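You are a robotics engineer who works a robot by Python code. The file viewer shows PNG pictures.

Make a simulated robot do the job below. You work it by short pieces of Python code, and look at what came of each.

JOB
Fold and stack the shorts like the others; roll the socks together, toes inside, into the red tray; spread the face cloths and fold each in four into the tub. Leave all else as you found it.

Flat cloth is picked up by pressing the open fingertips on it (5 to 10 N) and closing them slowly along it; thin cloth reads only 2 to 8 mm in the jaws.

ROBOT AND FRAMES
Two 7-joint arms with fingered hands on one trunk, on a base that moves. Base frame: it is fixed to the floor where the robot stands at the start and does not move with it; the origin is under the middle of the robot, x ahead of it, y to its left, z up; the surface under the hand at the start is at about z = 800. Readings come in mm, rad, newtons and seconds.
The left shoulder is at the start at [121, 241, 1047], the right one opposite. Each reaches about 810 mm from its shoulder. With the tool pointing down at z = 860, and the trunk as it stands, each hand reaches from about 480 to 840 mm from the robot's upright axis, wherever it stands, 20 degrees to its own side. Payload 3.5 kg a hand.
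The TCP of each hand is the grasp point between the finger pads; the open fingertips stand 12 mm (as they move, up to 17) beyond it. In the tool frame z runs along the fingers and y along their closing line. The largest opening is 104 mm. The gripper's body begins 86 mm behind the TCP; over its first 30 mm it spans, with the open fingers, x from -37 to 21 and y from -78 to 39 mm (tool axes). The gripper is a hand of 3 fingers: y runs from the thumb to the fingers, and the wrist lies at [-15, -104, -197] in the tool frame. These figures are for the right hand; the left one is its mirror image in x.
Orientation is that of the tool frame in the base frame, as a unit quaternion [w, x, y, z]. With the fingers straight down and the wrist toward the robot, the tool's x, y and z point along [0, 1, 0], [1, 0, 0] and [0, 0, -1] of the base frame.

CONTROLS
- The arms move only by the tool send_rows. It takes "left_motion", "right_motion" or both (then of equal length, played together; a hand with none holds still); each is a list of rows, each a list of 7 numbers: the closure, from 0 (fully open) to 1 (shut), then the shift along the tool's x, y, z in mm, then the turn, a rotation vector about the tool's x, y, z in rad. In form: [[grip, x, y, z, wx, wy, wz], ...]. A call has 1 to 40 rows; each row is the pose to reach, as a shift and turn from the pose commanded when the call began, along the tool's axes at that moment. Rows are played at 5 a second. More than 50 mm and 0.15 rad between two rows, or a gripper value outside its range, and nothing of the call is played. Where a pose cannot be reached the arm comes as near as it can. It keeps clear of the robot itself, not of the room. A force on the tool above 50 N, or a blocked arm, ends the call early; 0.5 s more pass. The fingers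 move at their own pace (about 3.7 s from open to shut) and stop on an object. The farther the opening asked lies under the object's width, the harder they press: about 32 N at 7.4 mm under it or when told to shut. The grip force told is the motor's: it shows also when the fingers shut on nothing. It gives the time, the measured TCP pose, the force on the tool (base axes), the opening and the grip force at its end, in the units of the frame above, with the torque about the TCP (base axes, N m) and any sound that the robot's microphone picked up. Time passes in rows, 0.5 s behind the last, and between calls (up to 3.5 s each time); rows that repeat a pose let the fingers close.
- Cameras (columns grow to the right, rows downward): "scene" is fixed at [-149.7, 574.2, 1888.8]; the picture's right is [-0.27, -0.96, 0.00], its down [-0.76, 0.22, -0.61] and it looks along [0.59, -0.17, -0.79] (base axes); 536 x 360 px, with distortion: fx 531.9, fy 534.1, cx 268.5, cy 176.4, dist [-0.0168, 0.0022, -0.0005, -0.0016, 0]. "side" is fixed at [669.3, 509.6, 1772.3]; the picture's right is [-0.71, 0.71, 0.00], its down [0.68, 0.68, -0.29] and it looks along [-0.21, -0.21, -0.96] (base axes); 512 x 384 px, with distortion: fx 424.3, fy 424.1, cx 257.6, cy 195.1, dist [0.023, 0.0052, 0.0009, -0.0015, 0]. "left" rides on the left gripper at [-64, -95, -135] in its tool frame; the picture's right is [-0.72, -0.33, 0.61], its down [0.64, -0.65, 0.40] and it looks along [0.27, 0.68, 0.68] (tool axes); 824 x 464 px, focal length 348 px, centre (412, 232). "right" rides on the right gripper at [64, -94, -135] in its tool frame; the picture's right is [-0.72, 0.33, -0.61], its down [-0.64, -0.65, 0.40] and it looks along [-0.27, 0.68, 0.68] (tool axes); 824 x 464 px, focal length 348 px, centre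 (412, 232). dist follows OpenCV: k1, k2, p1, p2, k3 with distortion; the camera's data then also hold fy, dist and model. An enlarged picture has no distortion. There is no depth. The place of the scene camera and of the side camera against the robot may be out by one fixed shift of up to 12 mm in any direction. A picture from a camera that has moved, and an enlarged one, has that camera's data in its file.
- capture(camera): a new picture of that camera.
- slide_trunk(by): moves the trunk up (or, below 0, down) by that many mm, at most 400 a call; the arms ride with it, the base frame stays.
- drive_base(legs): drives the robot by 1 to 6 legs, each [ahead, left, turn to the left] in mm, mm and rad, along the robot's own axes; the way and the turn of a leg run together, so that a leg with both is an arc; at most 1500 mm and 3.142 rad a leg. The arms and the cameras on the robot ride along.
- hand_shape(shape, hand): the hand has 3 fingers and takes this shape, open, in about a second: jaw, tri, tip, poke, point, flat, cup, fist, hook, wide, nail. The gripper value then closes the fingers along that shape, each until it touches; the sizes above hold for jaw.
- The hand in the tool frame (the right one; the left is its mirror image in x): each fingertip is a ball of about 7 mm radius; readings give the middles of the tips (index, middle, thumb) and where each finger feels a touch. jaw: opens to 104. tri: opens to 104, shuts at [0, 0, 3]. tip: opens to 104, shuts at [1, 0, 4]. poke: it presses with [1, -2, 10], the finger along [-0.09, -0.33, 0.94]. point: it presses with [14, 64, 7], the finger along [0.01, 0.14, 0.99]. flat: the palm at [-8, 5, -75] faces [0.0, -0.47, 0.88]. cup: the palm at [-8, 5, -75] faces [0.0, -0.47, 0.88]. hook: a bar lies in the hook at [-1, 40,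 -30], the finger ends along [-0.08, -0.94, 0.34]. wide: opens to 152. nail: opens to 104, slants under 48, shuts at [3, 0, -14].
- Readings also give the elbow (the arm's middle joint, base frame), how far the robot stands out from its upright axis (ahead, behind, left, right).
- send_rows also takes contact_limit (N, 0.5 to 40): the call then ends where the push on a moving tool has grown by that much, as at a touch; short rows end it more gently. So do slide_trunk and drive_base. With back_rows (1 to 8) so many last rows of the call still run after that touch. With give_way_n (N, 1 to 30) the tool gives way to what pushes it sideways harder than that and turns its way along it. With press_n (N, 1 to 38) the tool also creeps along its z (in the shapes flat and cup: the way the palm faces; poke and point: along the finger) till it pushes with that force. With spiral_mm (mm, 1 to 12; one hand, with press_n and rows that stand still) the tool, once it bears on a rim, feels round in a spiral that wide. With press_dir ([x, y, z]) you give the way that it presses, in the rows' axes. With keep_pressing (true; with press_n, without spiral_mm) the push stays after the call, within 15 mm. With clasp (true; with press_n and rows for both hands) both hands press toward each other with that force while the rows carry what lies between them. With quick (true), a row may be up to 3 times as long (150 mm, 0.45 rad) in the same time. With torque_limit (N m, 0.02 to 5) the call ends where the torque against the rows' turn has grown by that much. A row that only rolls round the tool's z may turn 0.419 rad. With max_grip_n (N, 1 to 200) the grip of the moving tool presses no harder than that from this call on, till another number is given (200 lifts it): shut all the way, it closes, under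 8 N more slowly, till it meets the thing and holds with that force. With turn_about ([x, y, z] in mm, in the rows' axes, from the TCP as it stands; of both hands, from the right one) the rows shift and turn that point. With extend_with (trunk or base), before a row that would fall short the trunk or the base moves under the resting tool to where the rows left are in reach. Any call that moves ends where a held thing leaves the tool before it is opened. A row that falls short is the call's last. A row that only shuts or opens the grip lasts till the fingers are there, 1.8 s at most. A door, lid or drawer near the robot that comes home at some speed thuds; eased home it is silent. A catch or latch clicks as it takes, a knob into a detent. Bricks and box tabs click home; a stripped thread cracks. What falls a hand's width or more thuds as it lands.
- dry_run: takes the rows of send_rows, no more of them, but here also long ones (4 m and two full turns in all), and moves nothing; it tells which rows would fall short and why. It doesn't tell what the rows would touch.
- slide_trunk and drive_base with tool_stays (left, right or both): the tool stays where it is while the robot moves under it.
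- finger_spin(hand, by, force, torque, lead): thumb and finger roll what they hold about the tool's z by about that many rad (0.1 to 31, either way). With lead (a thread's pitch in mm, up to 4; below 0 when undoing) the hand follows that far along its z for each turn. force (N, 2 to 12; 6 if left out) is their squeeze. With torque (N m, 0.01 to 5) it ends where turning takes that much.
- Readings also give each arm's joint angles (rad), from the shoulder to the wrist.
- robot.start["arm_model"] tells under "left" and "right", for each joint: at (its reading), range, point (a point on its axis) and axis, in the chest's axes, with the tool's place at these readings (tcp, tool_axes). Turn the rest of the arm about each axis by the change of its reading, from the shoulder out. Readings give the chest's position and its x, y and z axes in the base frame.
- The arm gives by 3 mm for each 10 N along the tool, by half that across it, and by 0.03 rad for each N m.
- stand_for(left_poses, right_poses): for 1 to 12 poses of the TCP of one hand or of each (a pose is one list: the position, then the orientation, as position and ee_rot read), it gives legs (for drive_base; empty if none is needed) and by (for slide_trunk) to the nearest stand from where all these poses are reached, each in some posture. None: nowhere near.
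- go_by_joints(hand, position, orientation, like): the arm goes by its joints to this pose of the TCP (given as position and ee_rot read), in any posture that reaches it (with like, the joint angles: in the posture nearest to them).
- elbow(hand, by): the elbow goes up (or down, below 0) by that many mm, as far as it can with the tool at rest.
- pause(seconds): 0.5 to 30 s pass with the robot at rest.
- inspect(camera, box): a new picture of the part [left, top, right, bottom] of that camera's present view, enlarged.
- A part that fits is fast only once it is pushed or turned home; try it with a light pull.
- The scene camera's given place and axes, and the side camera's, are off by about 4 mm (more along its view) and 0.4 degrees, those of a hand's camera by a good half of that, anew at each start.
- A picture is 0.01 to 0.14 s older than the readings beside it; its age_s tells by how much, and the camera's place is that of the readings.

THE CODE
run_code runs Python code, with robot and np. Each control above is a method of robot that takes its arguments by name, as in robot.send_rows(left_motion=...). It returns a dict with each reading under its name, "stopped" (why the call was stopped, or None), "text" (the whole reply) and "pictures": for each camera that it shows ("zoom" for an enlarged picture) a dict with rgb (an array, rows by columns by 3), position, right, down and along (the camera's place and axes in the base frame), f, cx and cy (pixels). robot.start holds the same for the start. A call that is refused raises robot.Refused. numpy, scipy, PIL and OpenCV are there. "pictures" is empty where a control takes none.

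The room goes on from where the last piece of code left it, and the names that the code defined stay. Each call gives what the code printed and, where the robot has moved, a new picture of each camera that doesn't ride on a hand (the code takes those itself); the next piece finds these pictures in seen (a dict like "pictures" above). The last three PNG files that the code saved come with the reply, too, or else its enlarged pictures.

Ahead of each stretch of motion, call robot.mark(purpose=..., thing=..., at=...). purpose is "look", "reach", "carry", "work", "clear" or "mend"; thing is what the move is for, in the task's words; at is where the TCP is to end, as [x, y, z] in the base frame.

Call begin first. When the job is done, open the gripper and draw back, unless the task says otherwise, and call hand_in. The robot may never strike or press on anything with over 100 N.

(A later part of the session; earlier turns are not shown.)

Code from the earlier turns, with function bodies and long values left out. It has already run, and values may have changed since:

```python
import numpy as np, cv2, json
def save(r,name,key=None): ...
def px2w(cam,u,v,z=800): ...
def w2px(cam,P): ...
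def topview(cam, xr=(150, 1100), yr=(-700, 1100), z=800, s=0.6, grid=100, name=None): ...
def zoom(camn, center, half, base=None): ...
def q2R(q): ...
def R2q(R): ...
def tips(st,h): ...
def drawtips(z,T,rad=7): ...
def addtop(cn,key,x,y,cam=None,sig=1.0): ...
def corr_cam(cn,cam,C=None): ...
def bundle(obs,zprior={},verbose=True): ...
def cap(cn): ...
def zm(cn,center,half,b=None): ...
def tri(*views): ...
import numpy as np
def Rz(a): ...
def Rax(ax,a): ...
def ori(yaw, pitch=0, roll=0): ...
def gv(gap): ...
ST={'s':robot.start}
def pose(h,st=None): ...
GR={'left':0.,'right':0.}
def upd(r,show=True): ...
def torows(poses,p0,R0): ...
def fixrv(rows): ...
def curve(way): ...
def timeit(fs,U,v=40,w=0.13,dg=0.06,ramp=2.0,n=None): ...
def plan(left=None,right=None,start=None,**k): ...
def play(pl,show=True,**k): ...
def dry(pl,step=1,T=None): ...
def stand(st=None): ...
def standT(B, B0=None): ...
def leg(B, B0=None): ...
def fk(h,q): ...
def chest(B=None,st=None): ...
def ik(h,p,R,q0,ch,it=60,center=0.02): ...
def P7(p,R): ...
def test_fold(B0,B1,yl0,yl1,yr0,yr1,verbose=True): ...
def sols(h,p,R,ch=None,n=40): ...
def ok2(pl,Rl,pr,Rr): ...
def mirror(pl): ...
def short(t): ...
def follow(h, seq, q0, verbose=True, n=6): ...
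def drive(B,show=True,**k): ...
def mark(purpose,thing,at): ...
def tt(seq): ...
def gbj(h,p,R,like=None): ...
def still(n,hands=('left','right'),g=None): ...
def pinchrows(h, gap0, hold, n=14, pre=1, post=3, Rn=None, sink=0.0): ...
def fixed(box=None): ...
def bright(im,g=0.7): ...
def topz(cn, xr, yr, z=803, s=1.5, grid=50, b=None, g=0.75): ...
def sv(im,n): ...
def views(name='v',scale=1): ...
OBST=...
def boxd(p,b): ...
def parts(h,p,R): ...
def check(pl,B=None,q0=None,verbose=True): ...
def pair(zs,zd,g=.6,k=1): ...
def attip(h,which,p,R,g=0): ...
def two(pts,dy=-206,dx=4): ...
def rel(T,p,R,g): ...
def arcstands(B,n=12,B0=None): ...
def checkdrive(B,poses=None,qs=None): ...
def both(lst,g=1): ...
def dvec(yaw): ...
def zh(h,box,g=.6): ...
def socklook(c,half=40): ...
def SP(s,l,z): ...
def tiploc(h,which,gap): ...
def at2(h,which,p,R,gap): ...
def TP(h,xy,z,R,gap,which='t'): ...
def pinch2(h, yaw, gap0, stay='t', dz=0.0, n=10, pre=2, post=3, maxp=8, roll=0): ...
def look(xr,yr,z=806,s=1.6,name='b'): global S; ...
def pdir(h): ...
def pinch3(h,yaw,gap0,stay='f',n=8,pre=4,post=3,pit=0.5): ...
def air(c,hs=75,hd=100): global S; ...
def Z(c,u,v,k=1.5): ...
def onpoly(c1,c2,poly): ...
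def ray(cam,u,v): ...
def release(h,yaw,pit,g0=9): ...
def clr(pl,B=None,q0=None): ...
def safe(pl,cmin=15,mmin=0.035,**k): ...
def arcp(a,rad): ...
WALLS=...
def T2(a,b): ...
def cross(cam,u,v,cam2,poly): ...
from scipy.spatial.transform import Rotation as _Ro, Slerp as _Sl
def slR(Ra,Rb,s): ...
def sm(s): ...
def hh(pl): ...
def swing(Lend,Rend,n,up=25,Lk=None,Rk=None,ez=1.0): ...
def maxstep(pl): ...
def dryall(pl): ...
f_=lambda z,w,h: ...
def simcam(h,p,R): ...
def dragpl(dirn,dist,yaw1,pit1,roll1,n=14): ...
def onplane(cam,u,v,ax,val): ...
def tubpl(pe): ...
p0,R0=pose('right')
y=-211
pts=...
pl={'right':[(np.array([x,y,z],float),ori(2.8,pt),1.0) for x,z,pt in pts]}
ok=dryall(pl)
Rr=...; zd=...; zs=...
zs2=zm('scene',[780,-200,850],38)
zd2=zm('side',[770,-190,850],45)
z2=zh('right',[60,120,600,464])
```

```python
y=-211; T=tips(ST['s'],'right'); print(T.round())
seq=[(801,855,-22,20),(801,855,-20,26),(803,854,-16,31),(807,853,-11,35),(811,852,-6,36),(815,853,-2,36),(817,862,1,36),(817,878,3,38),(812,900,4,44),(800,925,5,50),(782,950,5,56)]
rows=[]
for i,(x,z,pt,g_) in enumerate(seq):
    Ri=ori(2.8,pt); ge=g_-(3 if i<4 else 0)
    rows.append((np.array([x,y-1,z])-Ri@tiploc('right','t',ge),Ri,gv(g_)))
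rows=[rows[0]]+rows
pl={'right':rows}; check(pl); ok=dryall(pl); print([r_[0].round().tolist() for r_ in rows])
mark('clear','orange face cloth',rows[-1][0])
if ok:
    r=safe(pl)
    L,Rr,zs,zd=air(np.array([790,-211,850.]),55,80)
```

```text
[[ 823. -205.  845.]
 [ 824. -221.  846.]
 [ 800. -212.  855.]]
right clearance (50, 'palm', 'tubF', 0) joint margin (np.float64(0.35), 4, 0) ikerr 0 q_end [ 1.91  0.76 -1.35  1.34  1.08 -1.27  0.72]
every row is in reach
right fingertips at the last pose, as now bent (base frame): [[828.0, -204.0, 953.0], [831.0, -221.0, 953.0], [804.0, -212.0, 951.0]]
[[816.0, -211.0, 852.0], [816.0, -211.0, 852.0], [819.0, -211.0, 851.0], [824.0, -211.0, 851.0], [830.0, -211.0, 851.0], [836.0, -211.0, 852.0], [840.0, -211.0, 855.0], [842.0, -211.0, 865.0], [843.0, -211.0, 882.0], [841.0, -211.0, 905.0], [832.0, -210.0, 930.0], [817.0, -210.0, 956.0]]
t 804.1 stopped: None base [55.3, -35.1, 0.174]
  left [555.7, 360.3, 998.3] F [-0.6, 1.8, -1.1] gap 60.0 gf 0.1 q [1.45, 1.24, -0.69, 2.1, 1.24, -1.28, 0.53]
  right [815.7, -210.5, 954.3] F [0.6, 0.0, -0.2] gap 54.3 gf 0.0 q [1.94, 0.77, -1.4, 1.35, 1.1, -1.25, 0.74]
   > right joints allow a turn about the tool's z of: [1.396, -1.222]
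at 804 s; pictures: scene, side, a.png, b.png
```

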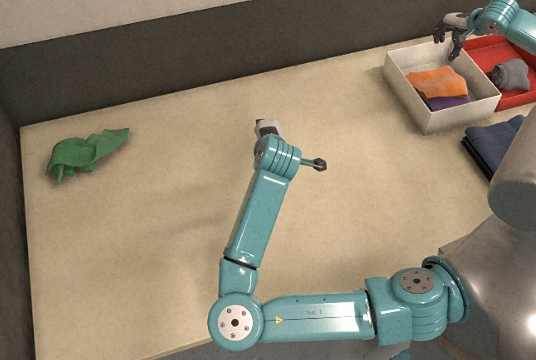

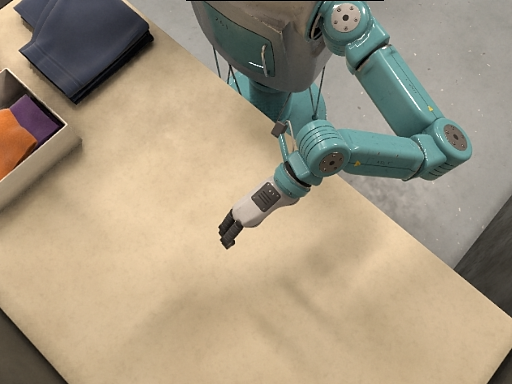

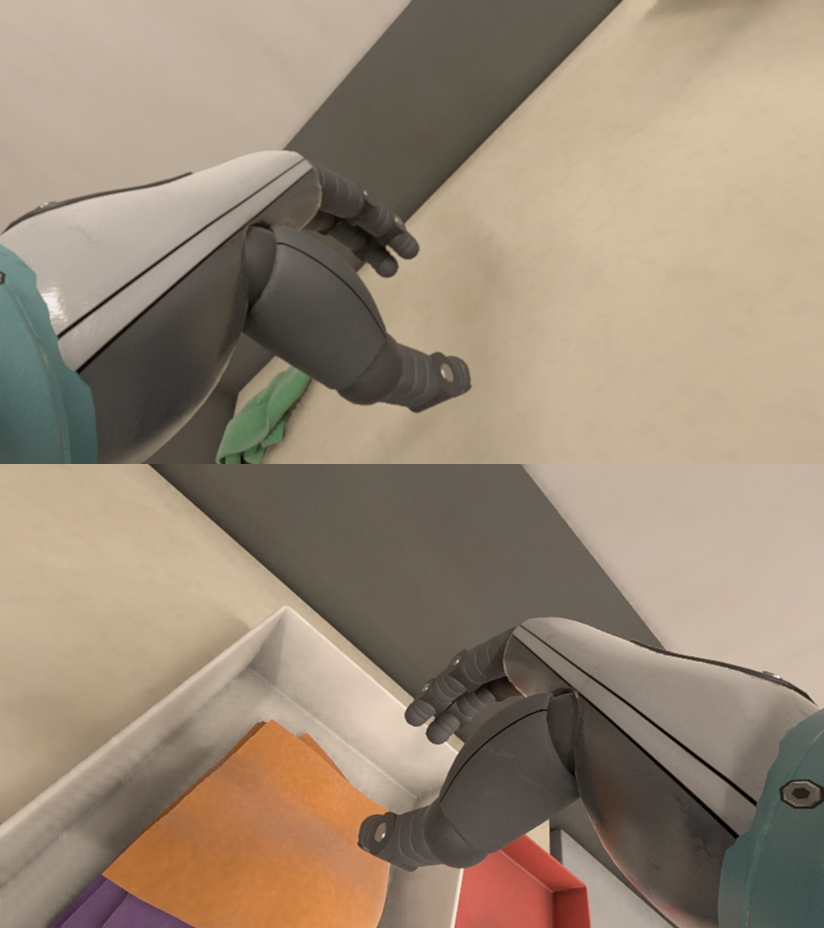

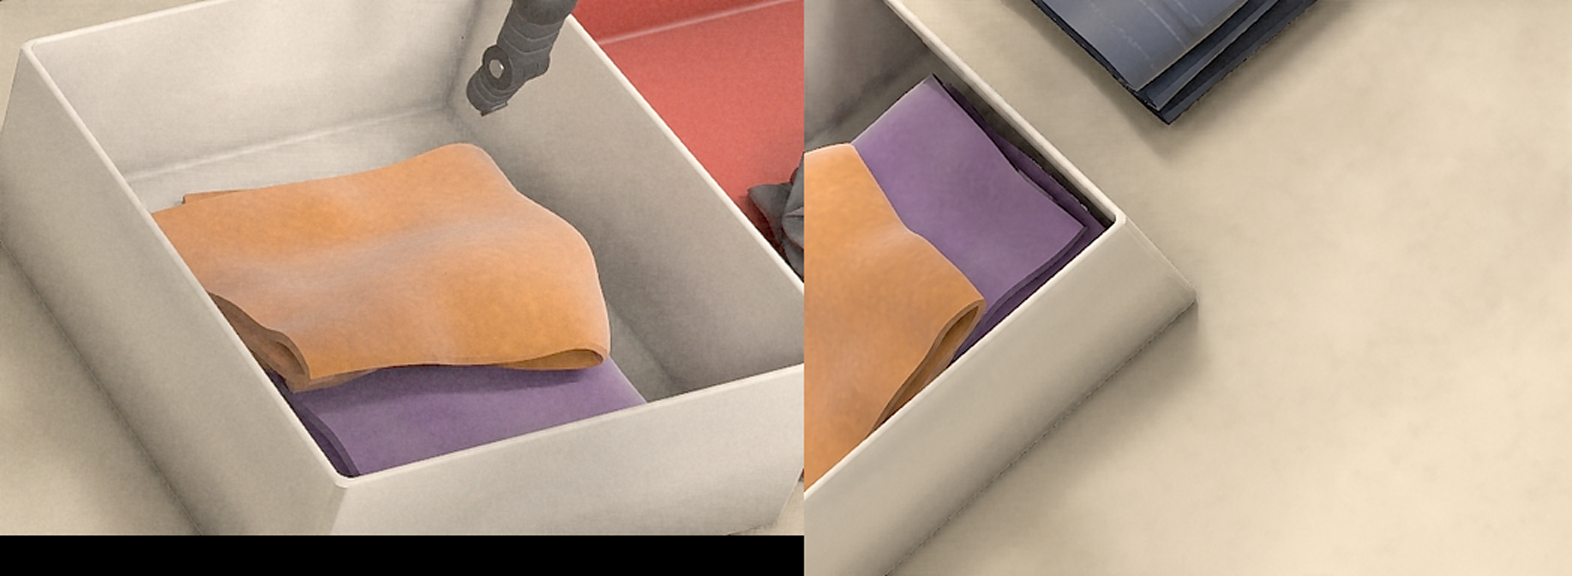

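```python
for k in WALLS: OBST.pop(k,None)
OBST['tub']=([655,-326,800],[925,-96,892]); print(OBST.keys())
print('near-left',tri(Z(zs,305,378),Z(zd,985,301),(Rr,103,411)))
print('near-right',tri(Z(zs,605,362),Z(zd,850,143)))
print('L4 far',tri(Z(zs,184,195),(Rr,305,269)))
zs=zm('scene',[840,775,810],48); zd=zm('side',[840,775,810],60)
sv(pair(zs,zd,k=1.5),'b.png')
look((700,980),(640,930),z=812,s=2.3,name='a')
```

```text
dict_keys(['table', 'tray', 'stack', 'backwall', 'leftwall', 'tub'])
near-left (array([ 734.4, -140.1,  863.8]), [1.4, 0.6, 1.4])
near-right (array([ 732.8, -273.8,  840.8]), [2.1, 2.1])
L4 far (array([ 894.7, -176.6,  809.1]), [0.2, 0.2])
at 804 s; pictures: b.png, a.png
```

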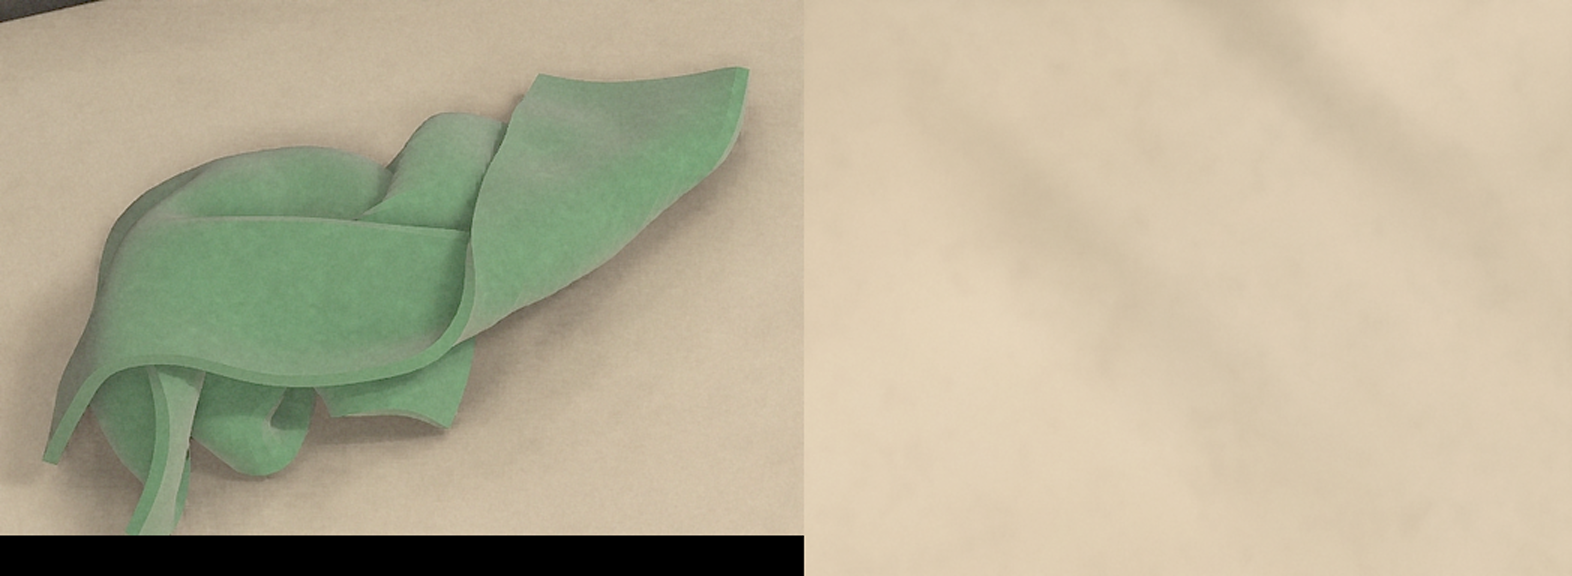

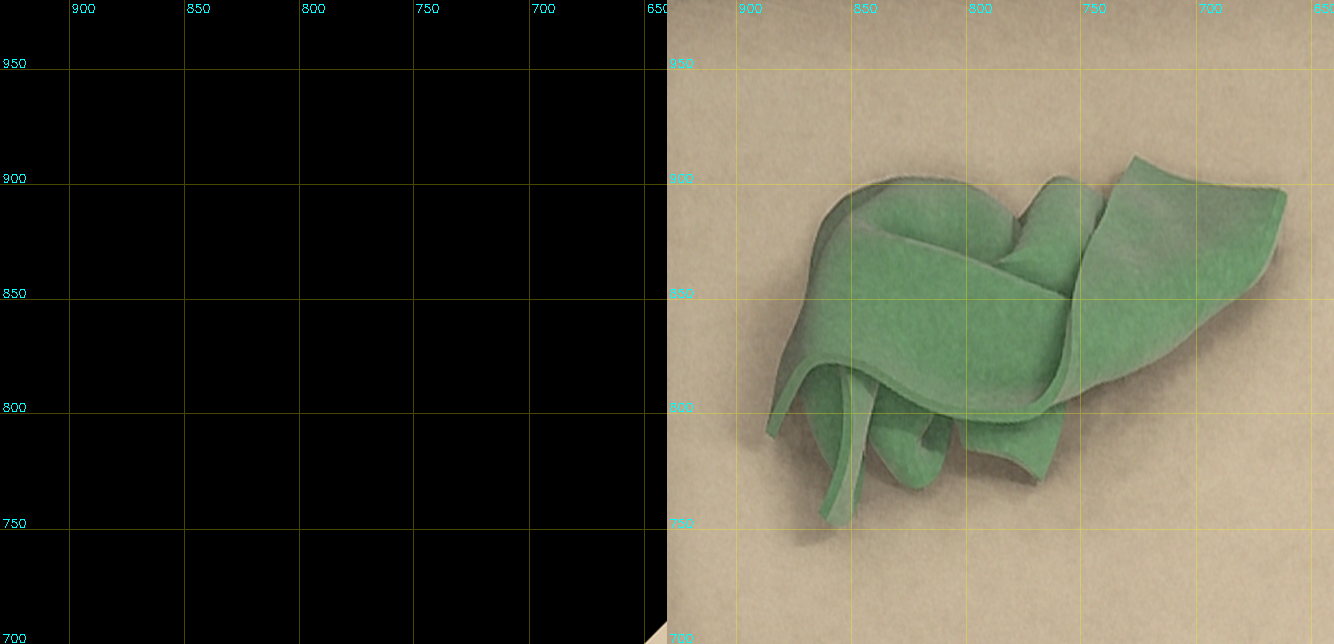

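```python
BG=(20,300,0); checkdrive(BG)
mark('reach','green face cloth',(581,602,998))
r=drive(BG)
L=cap('left'); sv(bright(L['rgb']),'a.png')
for p,yw,pt in [((690,730,900),15,35),((700,735,880),20,40),((780,770,815),15,40),((770,850,830),25,45)]:
    c=simcam('left',np.array(p,float),ori(yw,pt)); print(p,c['position'].round(),w2px(c,[[770,767,812],[750,858,812],[790,887,812],[912,727,812],[897,660,812]]).round().tolist())
    pl=plan(left=[(p,ori(yw,pt),gv(56))]); check(pl)
```

```text
drive clearance (42, 'right', 'tcp', 'tub') base x max (edge-corrected) 50
t 806.6 stopped: None base [16.5, 308.1, 0.0]
  left [579.4, 613.6, 998.1] F [-0.4, 1.8, -1.2] gap 60.0 gf 0.0 q [1.45, 1.24, -0.69, 2.1, 1.24, -1.28, 0.53]
  right [737.9, 6.1, 955.2] F [0.3, 0.2, -0.6] gap 55.2 gf 0.0 q [1.94, 0.77, -1.4, 1.35, 1.1, -1.25, 0.74]
(690, 730, 900) [557. 628. 957.] [[491.0, 332.0], [407.0, 389.0], [398.0, 365.0], [530.0, 225.0], [590.0, 192.0]]
left clearance (29, 'elbow', 'leftwall', 2) joint margin (np.float64(0.41), 4, 0) ikerr 0 q_end [ 1.07  1.18 -0.78  1.89  0.26 -0.94  1.15]
(700, 735, 880) [573. 621. 923.] [[491.0, 326.0], [404.0, 381.0], [402.0, 357.0], [549.0, 216.0], [617.0, 181.0]]
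left clearance (28, 'elbow', 'leftwall', 2) joint margin (np.float64(0.4), 4, 1) ikerr 0 q_end [ 1.    1.1  -0.79  1.86  0.   -0.98  1.31]
(780, 770, 815) [643. 667. 858.] [[425.0, 314.0], [303.0, 407.0], [316.0, 372.0], [515.0, 179.0], [600.0, 117.0]]
left clearance (30, 'cam', 'table', 9) joint margin (np.float64(0.42), 4, 0) ikerr 0 q_end [ 1.01  0.83 -0.67  1.29 -0.03 -0.52  1.08]
(770, 850, 830) [650. 724. 859.] [[600.0, 247.0], [418.0, 360.0], [422.0, 326.0], [683.0, 100.0], [859.0, -16.0]]
left clearance (27, 'elbow', 'leftwall', 2) joint margin (np.float64(0.41), 4, 0) ikerr 0 q_end [ 0.98  0.86 -0.6   1.2  -0.26 -0.53  1.3 ]
at 807 s; pictures: scene, side, a.png
```

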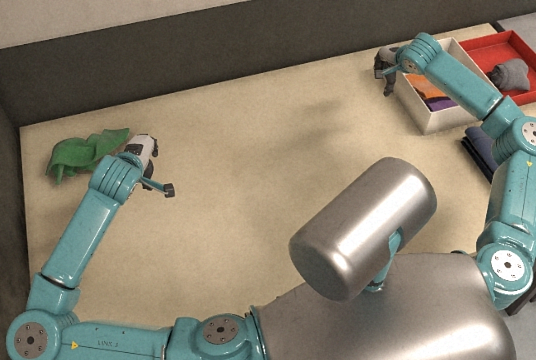

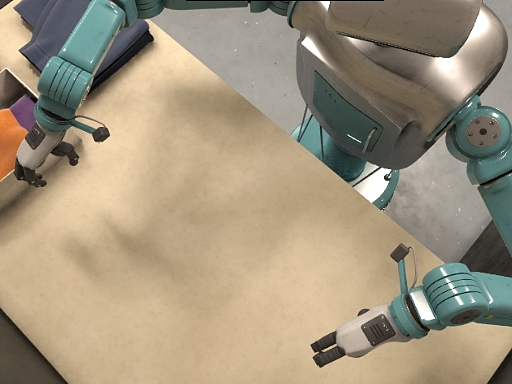

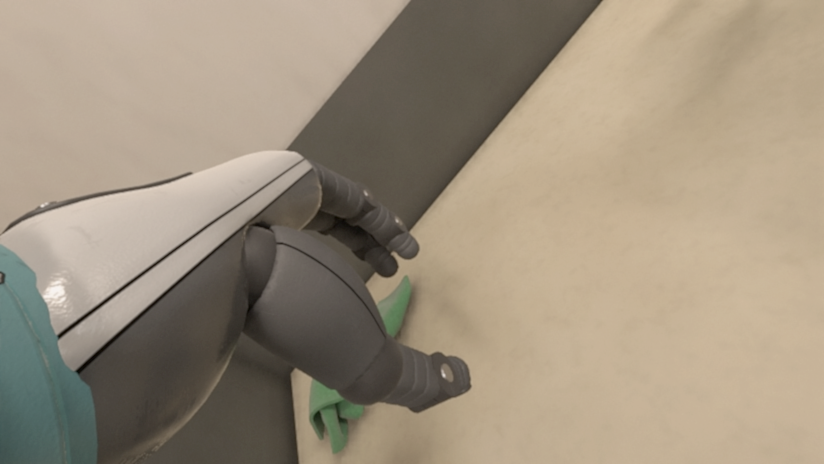

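```python
print(ST['s']['left_elbow'])
p=np.array([700,775,895.]); R=ori(27,36)
c=simcam('left',p,R); print(w2px(c,[[770,767,812],[750,858,812],[790,887,812],[912,727,812],[897,660,812]]).round().tolist())
pl=plan(left=[((650,690,960),ori(12,25),gv(56)),(p,R,gv(50))],v=30); check(pl); ok=dryall(pl)
mark('reach','green face cloth',p)
if ok:
    r=safe(pl,cmin=20); print(ST['s']['left_elbow'])
    L=cap('left'); z1=zh('left',[360,150,780,440]); sv(np.vstack([bright(L['rgb']),bright(z1['rgb'],.6)]),'a.png')
```

```text
[253.0, 830.0, 1026.0]
[[556.0, 308.0], [453.0, 359.0], [446.0, 330.0], [614.0, 181.0], [706.0, 140.0]]
left clearance (34, 'elbow', 'leftwall', 0) joint margin (np.float64(0.41), 4, 0) ikerr 0 q_end [ 1.12  1.13 -0.83  1.79  0.14 -1.08  1.26]
every row is in reach
left fingertips at the last pose, as now bent (base frame): [[731.0, 784.0, 914.0], [723.0, 800.0, 914.0], [674.0, 762.0, 870.0]]
t 808.9 stopped: None base [19.1, 314.4, 0.001]
  left [699.7, 775.1, 895.0] F [-1.7, 1.0, 0.1] gap 50.1 gf 0.1 q [1.12, 1.13, -0.82, 1.79, 0.15, -1.08, 1.25]
  right [737.8, 6.6, 955.3] F [0.6, -0.3, -0.6] gap 55.2 gf 0.1 q [1.94, 0.77, -1.4, 1.35, 1.1, -1.25, 0.74]
   > left joints allow a turn about the tool's z of: [0.698, -2.967]
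[261.0, 815.0, 966.0]
at 809 s; pictures: scene, side, a.png
```

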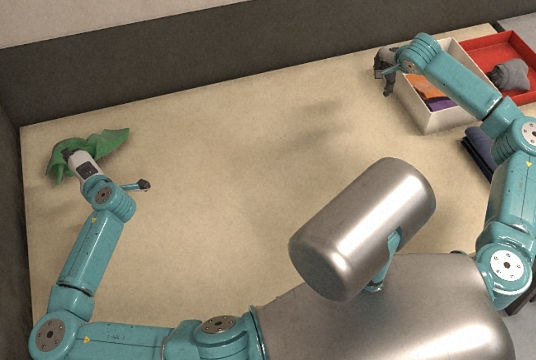

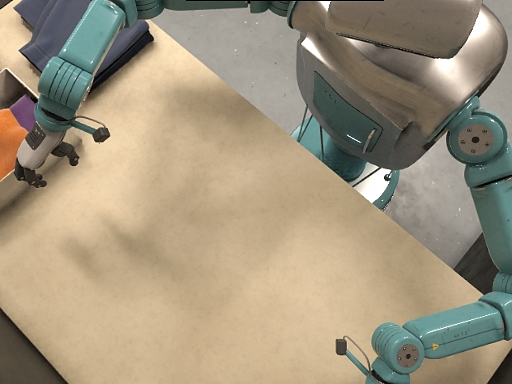

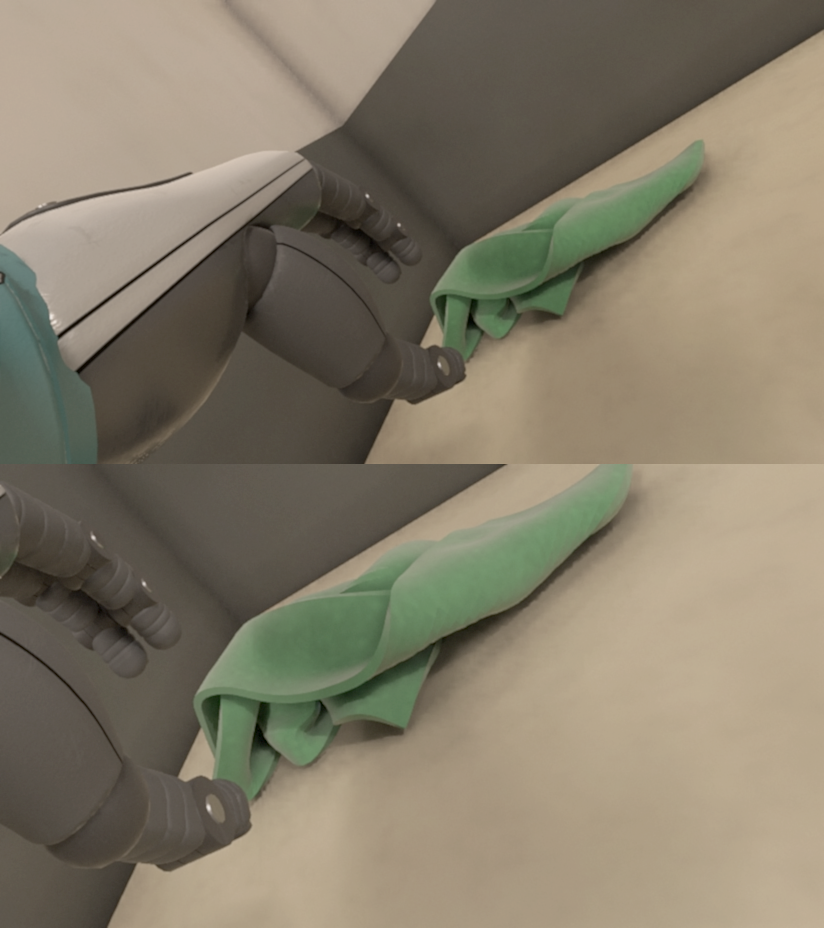

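```python
z3=zh('left',[410,240,600,380]); sv(bright(z3['rgb'],.55),'a.png')
sv(cv2.resize(bright(zs['rgb'],.55),None,fx=2.2,fy=2.2,interpolation=cv2.INTER_CUBIC),'b.png')
print('A',tri(Z(zs,447,428),(z1,406,263)))
print('A kink',tri(Z(zs,333,416),(z1,336,258)))
print('far right',tri(Z(zs,748,69),(L,702,140)))
poly=np.array([(48,460),(75,405),(105,368),(150,358),(200,365),(260,379),(320,381),(380,374),(430,357),(462,325),(470,280),(472,230),(485,175),(510,125),(540,75)])/1.5
import inspect as _i; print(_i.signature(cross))
for u,v in [(197,232),(240,228),(290,234),(330,228),(365,210),(385,180),(390,130),(410,100)]:
    try: print((u,v),cross(z1,u,v,zs,poly))
    except Exception as e: print(e)
```

```text
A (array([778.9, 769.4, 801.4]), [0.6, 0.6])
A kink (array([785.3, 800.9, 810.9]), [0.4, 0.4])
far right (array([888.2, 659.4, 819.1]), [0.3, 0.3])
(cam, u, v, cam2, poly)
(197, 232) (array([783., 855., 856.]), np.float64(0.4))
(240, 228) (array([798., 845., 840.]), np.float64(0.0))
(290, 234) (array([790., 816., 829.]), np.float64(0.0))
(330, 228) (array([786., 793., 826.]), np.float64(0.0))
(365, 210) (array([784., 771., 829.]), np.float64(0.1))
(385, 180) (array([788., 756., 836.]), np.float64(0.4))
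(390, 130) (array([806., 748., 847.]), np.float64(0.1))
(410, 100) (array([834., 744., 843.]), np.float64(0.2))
at 809 s; pictures: a.png, b.png
```

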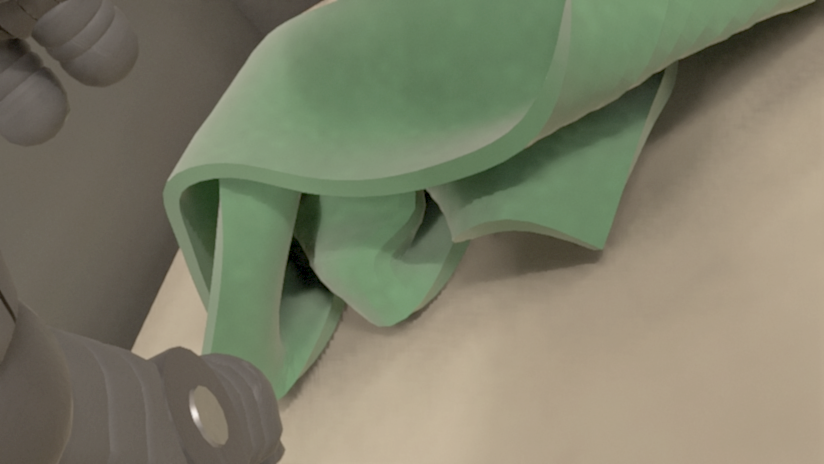

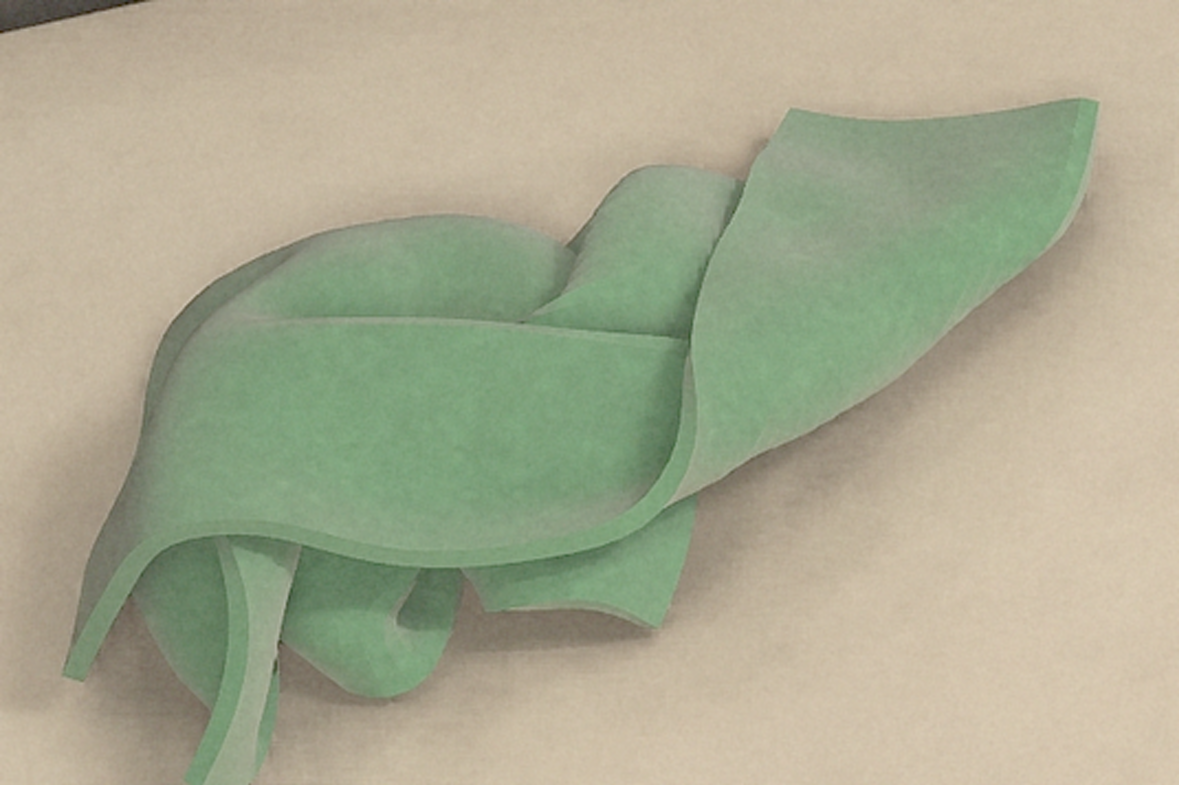

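```python
S={'scene':robot.capture(camera='scene')['pictures']['scene'],'side':robot.capture(camera='side')['pictures']['side']}
zs3=zm('scene',[785,860,815],24); sv(cv2.resize(bright(zs3['rgb'],.5),None,fx=2,fy=2,interpolation=cv2.INTER_CUBIC),'a.png')
z4=zh('left',[415,280,515,380]); sv(bright(z4['rgb'],.5),'b.png')
```

```text
at 809 s; pictures: a.png, b.png
```

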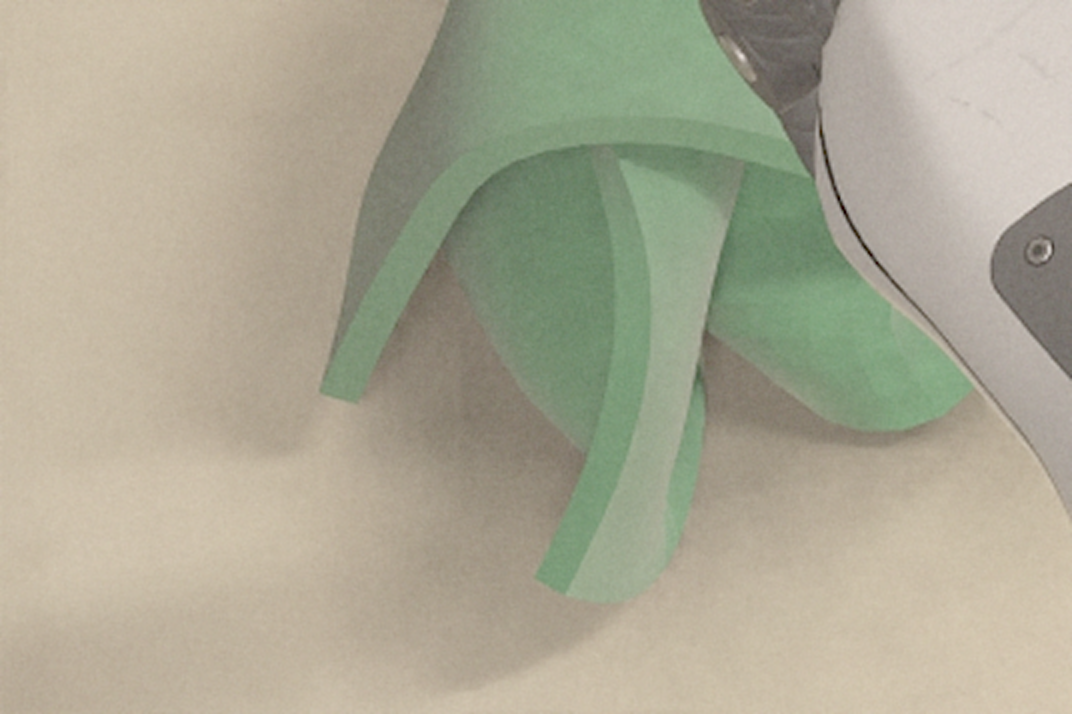

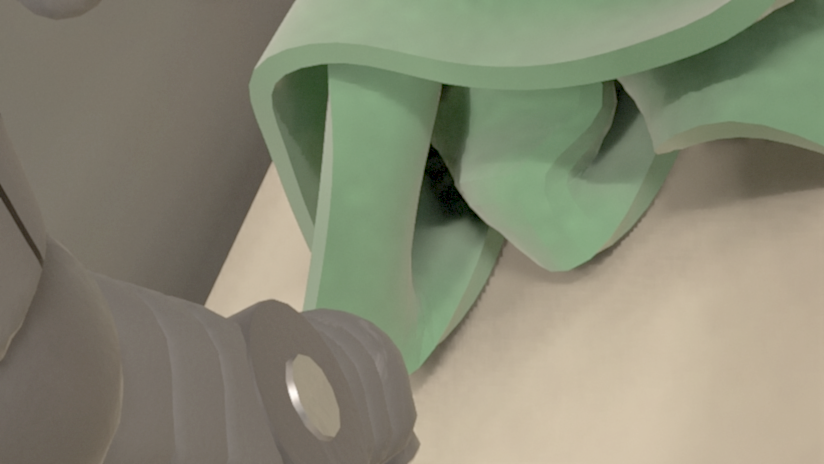

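```python
poly=np.array([(603,150),(625,220),(632,300),(625,400),(595,490),(552,585)])/2
for u,v in [(328,70),(325,150),(316,240),(308,305)]:
    print((u,v),cross(z4,u,v,zs3,poly))
for z in (820,825,830,835,840): 
    p=px2w(zs3,552/2,585/2,z); print(z,p.round(),w2px(z4,p).round())
print('foot',px2w(z4,417,372,801).round(),px2w(z4,465,315,801).round(),px2w(z4,503,240,801).round())
print('ball',px2w(z4,560,268,803).round())
for z in (803,810,815,820): 
    p=px2w(zs3,338/2,398/2,z); print('G1',z,p.round(),w2px(z4,p).round())
poly2=np.array([(338,398),(375,320),(440,205),(500,150),(600,130),(700,138)])/2
for u,v in [(310,235),(285,165),(262,90),(300,55)]:
    print('G1 edge',(u,v),cross(z4,u,v,zs3,poly2))
# wall foot
for u,v in [(275,160),(210,300)]: print('wall',px2w(z4,u,v,800).round())
```

```text
(328, 70) (array([783., 843., 850.]), np.float64(0.6))
(325, 150) (array([769., 843., 844.]), np.float64(0.6))
(316, 240) (array([757., 847., 836.]), np.float64(0.0))
(308, 305) (array([751., 853., 829.]), np.float64(1.0))
820 [748. 860. 820.] [[311. 361.]]
825 [744. 858. 825.] [[287. 360.]]
830 [740. 857. 830.] [[263. 360.]]
835 [735. 856. 835.] [[238. 359.]]
840 [731. 854. 840.] [[212. 358.]]
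foot [760. 857. 801.] [771. 849. 801.] [788. 846. 801.]
ball [773. 826. 803.]
G1 803 [798. 888. 803.] [[360. 246.]]
G1 810 [792. 885. 810.] [[334. 244.]]
G1 815 [787. 884. 815.] [[315. 242.]]
G1 820 [783. 883. 820.] [[295. 240.]]
G1 edge (310, 235) (array([787., 883., 817.]), np.float64(0.5))
G1 edge (285, 165) (array([785., 871., 835.]), np.float64(0.6))
G1 edge (262, 90) (array([782., 858., 852.]), np.float64(0.6))
G1 edge (300, 55) (array([784., 847., 854.]), np.float64(0.2))
wall [848. 946. 800.]
wall [802. 943. 800.]
at 809 s; pictures: none, as the robot has not moved
```

```python
Rg=ori(92,0,-47); print(Rg.round(2)); pg=np.array([764,852,826.]); g=gv(38)
pre=pg-Rg[:,2]*42
pl=plan(left=[((706,815,885),_Sl([0,1],_Ro.from_matrix([pose('left')[1],Rg]))(0.6).as_matrix(),gv(42)),(pre,Rg,g)],v=22); check(pl); ok=dryall(pl)
pl2=plan(left=[((706,815,885),_Sl([0,1],_Ro.from_matrix([pose('left')[1],Rg]))(0.6).as_matrix(),gv(42)),(pre,Rg,g),(pg,Rg,g)],v=22); check(pl2); dryall(pl2)
mark('reach','green face cloth',pg)
if ok:
    r=safe(pl,cmin=20); print(ST['s']['left_elbow'],tips(ST['s'],'left').round())
    S={'scene':robot.capture(camera='scene')['pictures']['scene'],'side':robot.capture(camera='side')['pictures']['side']}
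    L=cap('left'); z1=zh('left',[330,200,600,420]); sv(np.vstack([bright(L['rgb']),bright(z1['rgb'],.55)]),'a.png')
    zs4=zm('scene',[770,860,825],34); sv(cv2.resize(bright(zs4['rgb'],.5),None,fx=1.6,fy=1.6,interpolation=cv2.INTER_CUBIC),'b.png')
```

```text
[[-0.68 -0.03  0.73]
 [-0.02  1.    0.03]
 [-0.73  0.   -0.68]]
left clearance (50, 'elbow', 'leftwall', 0) joint margin (np.float64(0.71), 6, 7) ikerr 0 q_end [ 1.09  0.83 -0.53  1.35  0.15 -1.28  2.08]
every row is in reach
left fingertips at the last pose, as now bent (base frame): [[739.0, 883.0, 857.0], [728.0, 883.0, 844.0], [737.0, 818.0, 853.0]]
left clearance (47, 'palm', 'table', 13) joint margin (np.float64(0.72), 4, 0) ikerr 0 q_end [ 1.16  0.73 -0.57  1.12  0.09 -1.14  2.08]
every row is in reach
left fingertips at the last pose, as now bent (base frame): [[770.0, 884.0, 828.0], [758.0, 884.0, 816.0], [767.0, 819.0, 824.0]]
t 811.6 stopped: None base [19.1, 314.4, 0.001]
  left [734.0, 851.2, 855.0] F [-1.8, 1.2, -0.8] gap 38.9 gf 0.1 q [1.08, 0.82, -0.51, 1.35, 0.13, -1.27, 2.08]
  right [737.8, 6.6, 955.2] F [0.7, -0.4, 0.0] gap 55.2 gf 0.0 q [1.94, 0.77, -1.4, 1.35, 1.1, -1.25, 0.74]
   > left joints allow a turn about the tool's z of: [2.618, -1.222]
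[310.0, 762.0, 919.0] [[740. 877. 857.]
 [729. 878. 844.]
 [738. 824. 853.]]
at 812 s; pictures: scene, side, a.png, b.png
```

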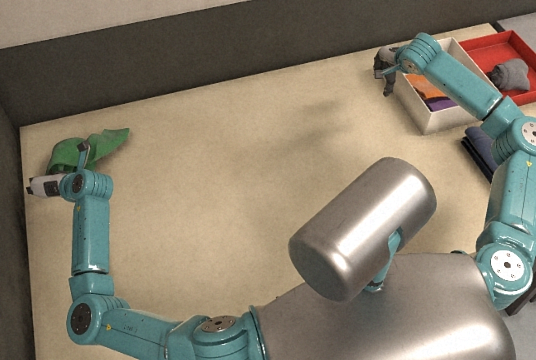

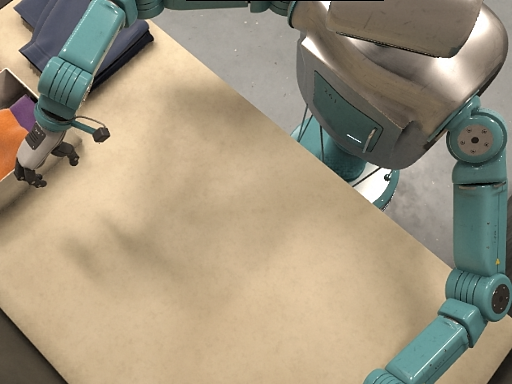

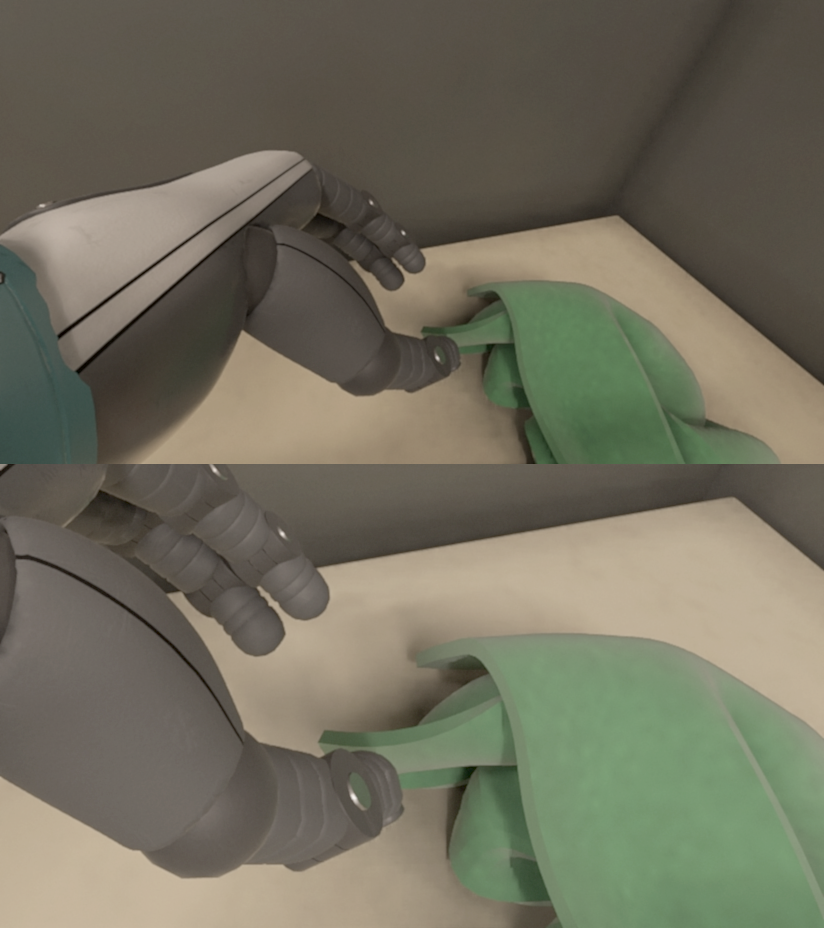

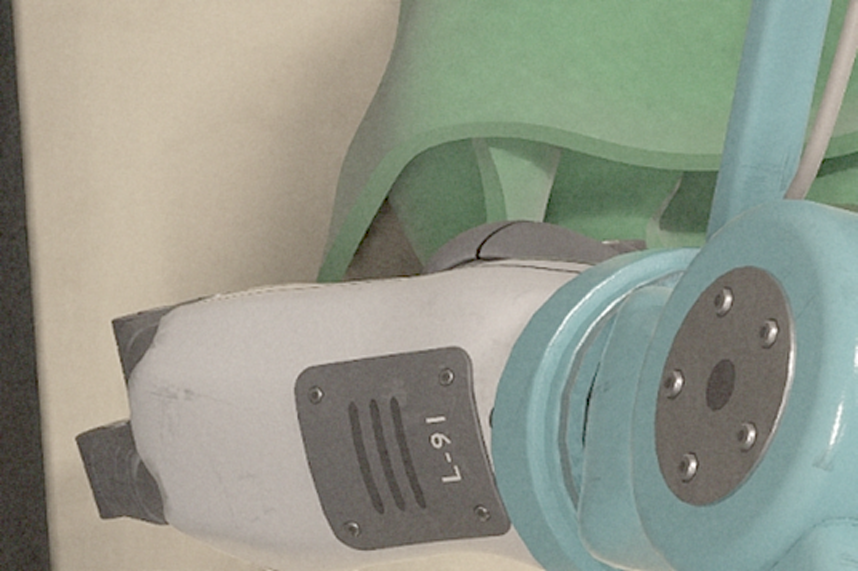

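```python
c4,e=tri((z1,321,279),(zs3,552/2,585/2)); print('corner',c4,e)
for u,v in [(380,277),(430,268),(480,247)]: print(cross(z1,u,v,zs3,poly))
print('G1',tri((z1,418,198),(zs3,338/2,398/2)))
print('wall',px2w(z1,500,70,800).round(),px2w(z1,735,33,800).round())
```

```text
corner [742.4 856.4 823.9] [2.7, 2.7]
(array([769., 866., 796.]), np.float64(0.2))
(array([771., 849., 826.]), np.float64(0.2))
(array([780., 844., 839.]), np.float64(0.4))
G1 (array([787.2, 883.4, 812.3]), [2.1, 2.1])
wall [856. 946. 800.] [988. 950. 800.]
at 812 s; pictures: none, as the robot has not moved
```

```python
p0,R0=pose('left'); pg=np.array([766,851,825.5])
rows=[(p0+(pg-p0)*u,Rg,gv(g_)) for u,g_ in [(0.3,37),(0.62,35),(0.88,33),(1,29),(1,22),(1,15),(1,8),(1,0),(1,0),(1,0),(1,0)]]
pl={'left':rows}; check(pl)
r=safe(pl,cmin=20,max_grip_n=16); print(ST['s']['left_elbow'],tips(ST['s'],'left').round())
L=cap('left'); z1=zh('left',[330,200,600,420]); sv(np.vstack([bright(L['rgb']),bright(z1['rgb'],.55)]),'a.png')
```

```text
left clearance (46, 'palm', 'table', 3) joint margin (np.float64(0.77), 6, 0) ikerr 0 q_end [ 1.16  0.71 -0.55  1.1   0.07 -1.14  2.07]
t 815.1 stopped: None base [19.1, 314.4, 0.001]
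  left [765.5, 850.9, 825.4] F [-1.8, 1.3, -1.1] gap 8.7 gf 16.9 q [1.16, 0.7, -0.54, 1.1, 0.07, -1.14, 2.06]
  right [737.8, 6.5, 955.1] F [0.3, -0.1, 0.1] gap 55.2 gf 0.0 q [1.94, 0.77, -1.4, 1.35, 1.1, -1.25, 0.74]
   > left joints allow a turn about the tool's z of: [2.094, -0.873]
[337.0, 736.0, 918.0] [[772. 861. 828.]
 [760. 860. 816.]
 [767. 845. 825.]]
at 815 s; pictures: scene, side, a.png
```

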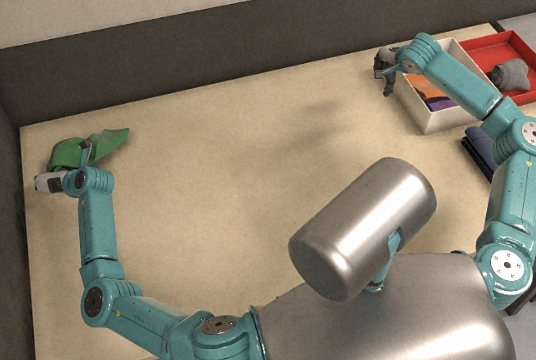

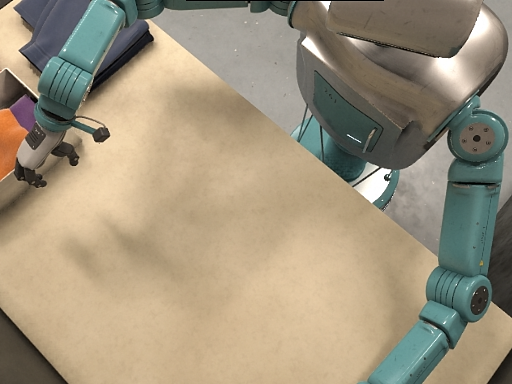

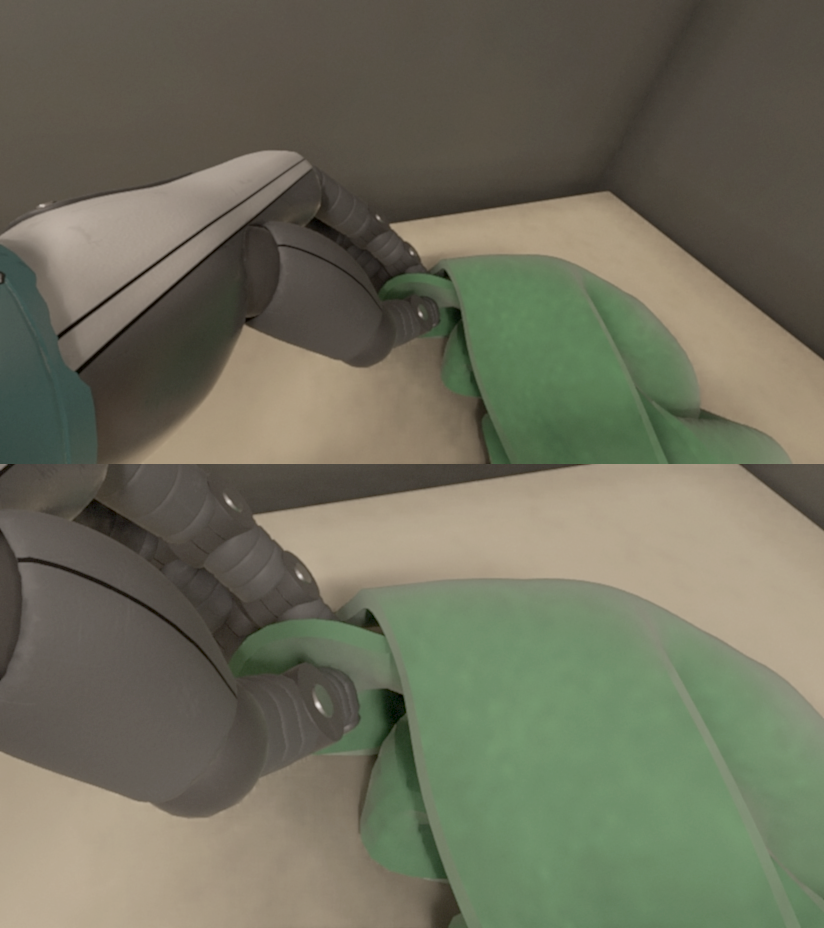

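```python
p0,R0=pose('left')
Rh=ori(0,40)
sl=_Sl([0,1],_Ro.from_matrix([R0,Rh]))
plL=plan(left=[((742,828,872),sl(0.08).as_matrix(),1.0),((705,700,1020),sl(0.45).as_matrix(),1.0),((650,520,1165),sl(0.85).as_matrix(),1.0),((625,420,1220),Rh,1.0)],v=32)['left']
plR=plan(right=[((670,60,1000),ori(-4,3,35),gv(48)),((600,130,1010),ori(-10,0,70),gv(44))],v=14)['right']
n=max(len(plL),len(plR)); plR=[(pose('right')[0],pose('right')[1],GR['right'])]*(n-len(plR))+plR; plL+=[plL[-1]]*(n-len(plL))
pl={'left':plL,'right':plR}; check(pl); print(n,hh(pl)); ok=dryall(pl)
mark('carry','green face cloth',(625,420,1220))
if ok:
    r=safe(pl,cmin=20); print(ST['s']['left_elbow'])
    L,Rr,zs,zd=air(np.array([630,410,1020.]),110,130)
```

```text
left clearance (50, 'palm', 'table', 0) joint margin (np.float64(0.19), 6, 19) ikerr 0 q_end [ 2.02  0.38 -0.84  1.85  0.56 -1.81  0.91]
right clearance (120, 'elbow', 'stack', 15) joint margin (np.float64(0.43), 4, 21) ikerr 0 q_end [ 1.51  1.28 -1.13  2.08  1.41 -0.42  1.49]
22 (290, 'cam', 'cam', 21)
every row is in reach
left fingertips at the last pose, as now bent (base frame): [[634.0, 415.0, 1225.0], [632.0, 432.0, 1225.0], [620.0, 420.0, 1216.0]]
right fingertips at the last pose, as now bent (base frame): [[635.0, 129.0, 1014.0], [634.0, 123.0, 998.0], [565.0, 138.0, 1009.0]]
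t 820.0 stopped: None base [19.1, 314.4, 0.001]
  left [624.2, 420.7, 1220.5] F [-1.3, 2.5, -1.8] gap 6.0 gf 16.0 q [2.02, 0.39, -0.84, 1.86, 0.56, -1.8, 0.92]
  right [600.1, 129.8, 1010.1] F [2.2, -0.2, -3.7] gap 44.4 gf 0.0 q [1.5, 1.28, -1.12, 2.08, 1.42, -0.43, 1.48]
   > left joints allow a turn about the tool's z of: [2.443, -2.094]
   > right joints allow a turn about the tool's z of: [2.793, -0.175]
[418.0, 646.0, 1118.0]
at 822 s; pictures: scene, side, a.png, b.png
```

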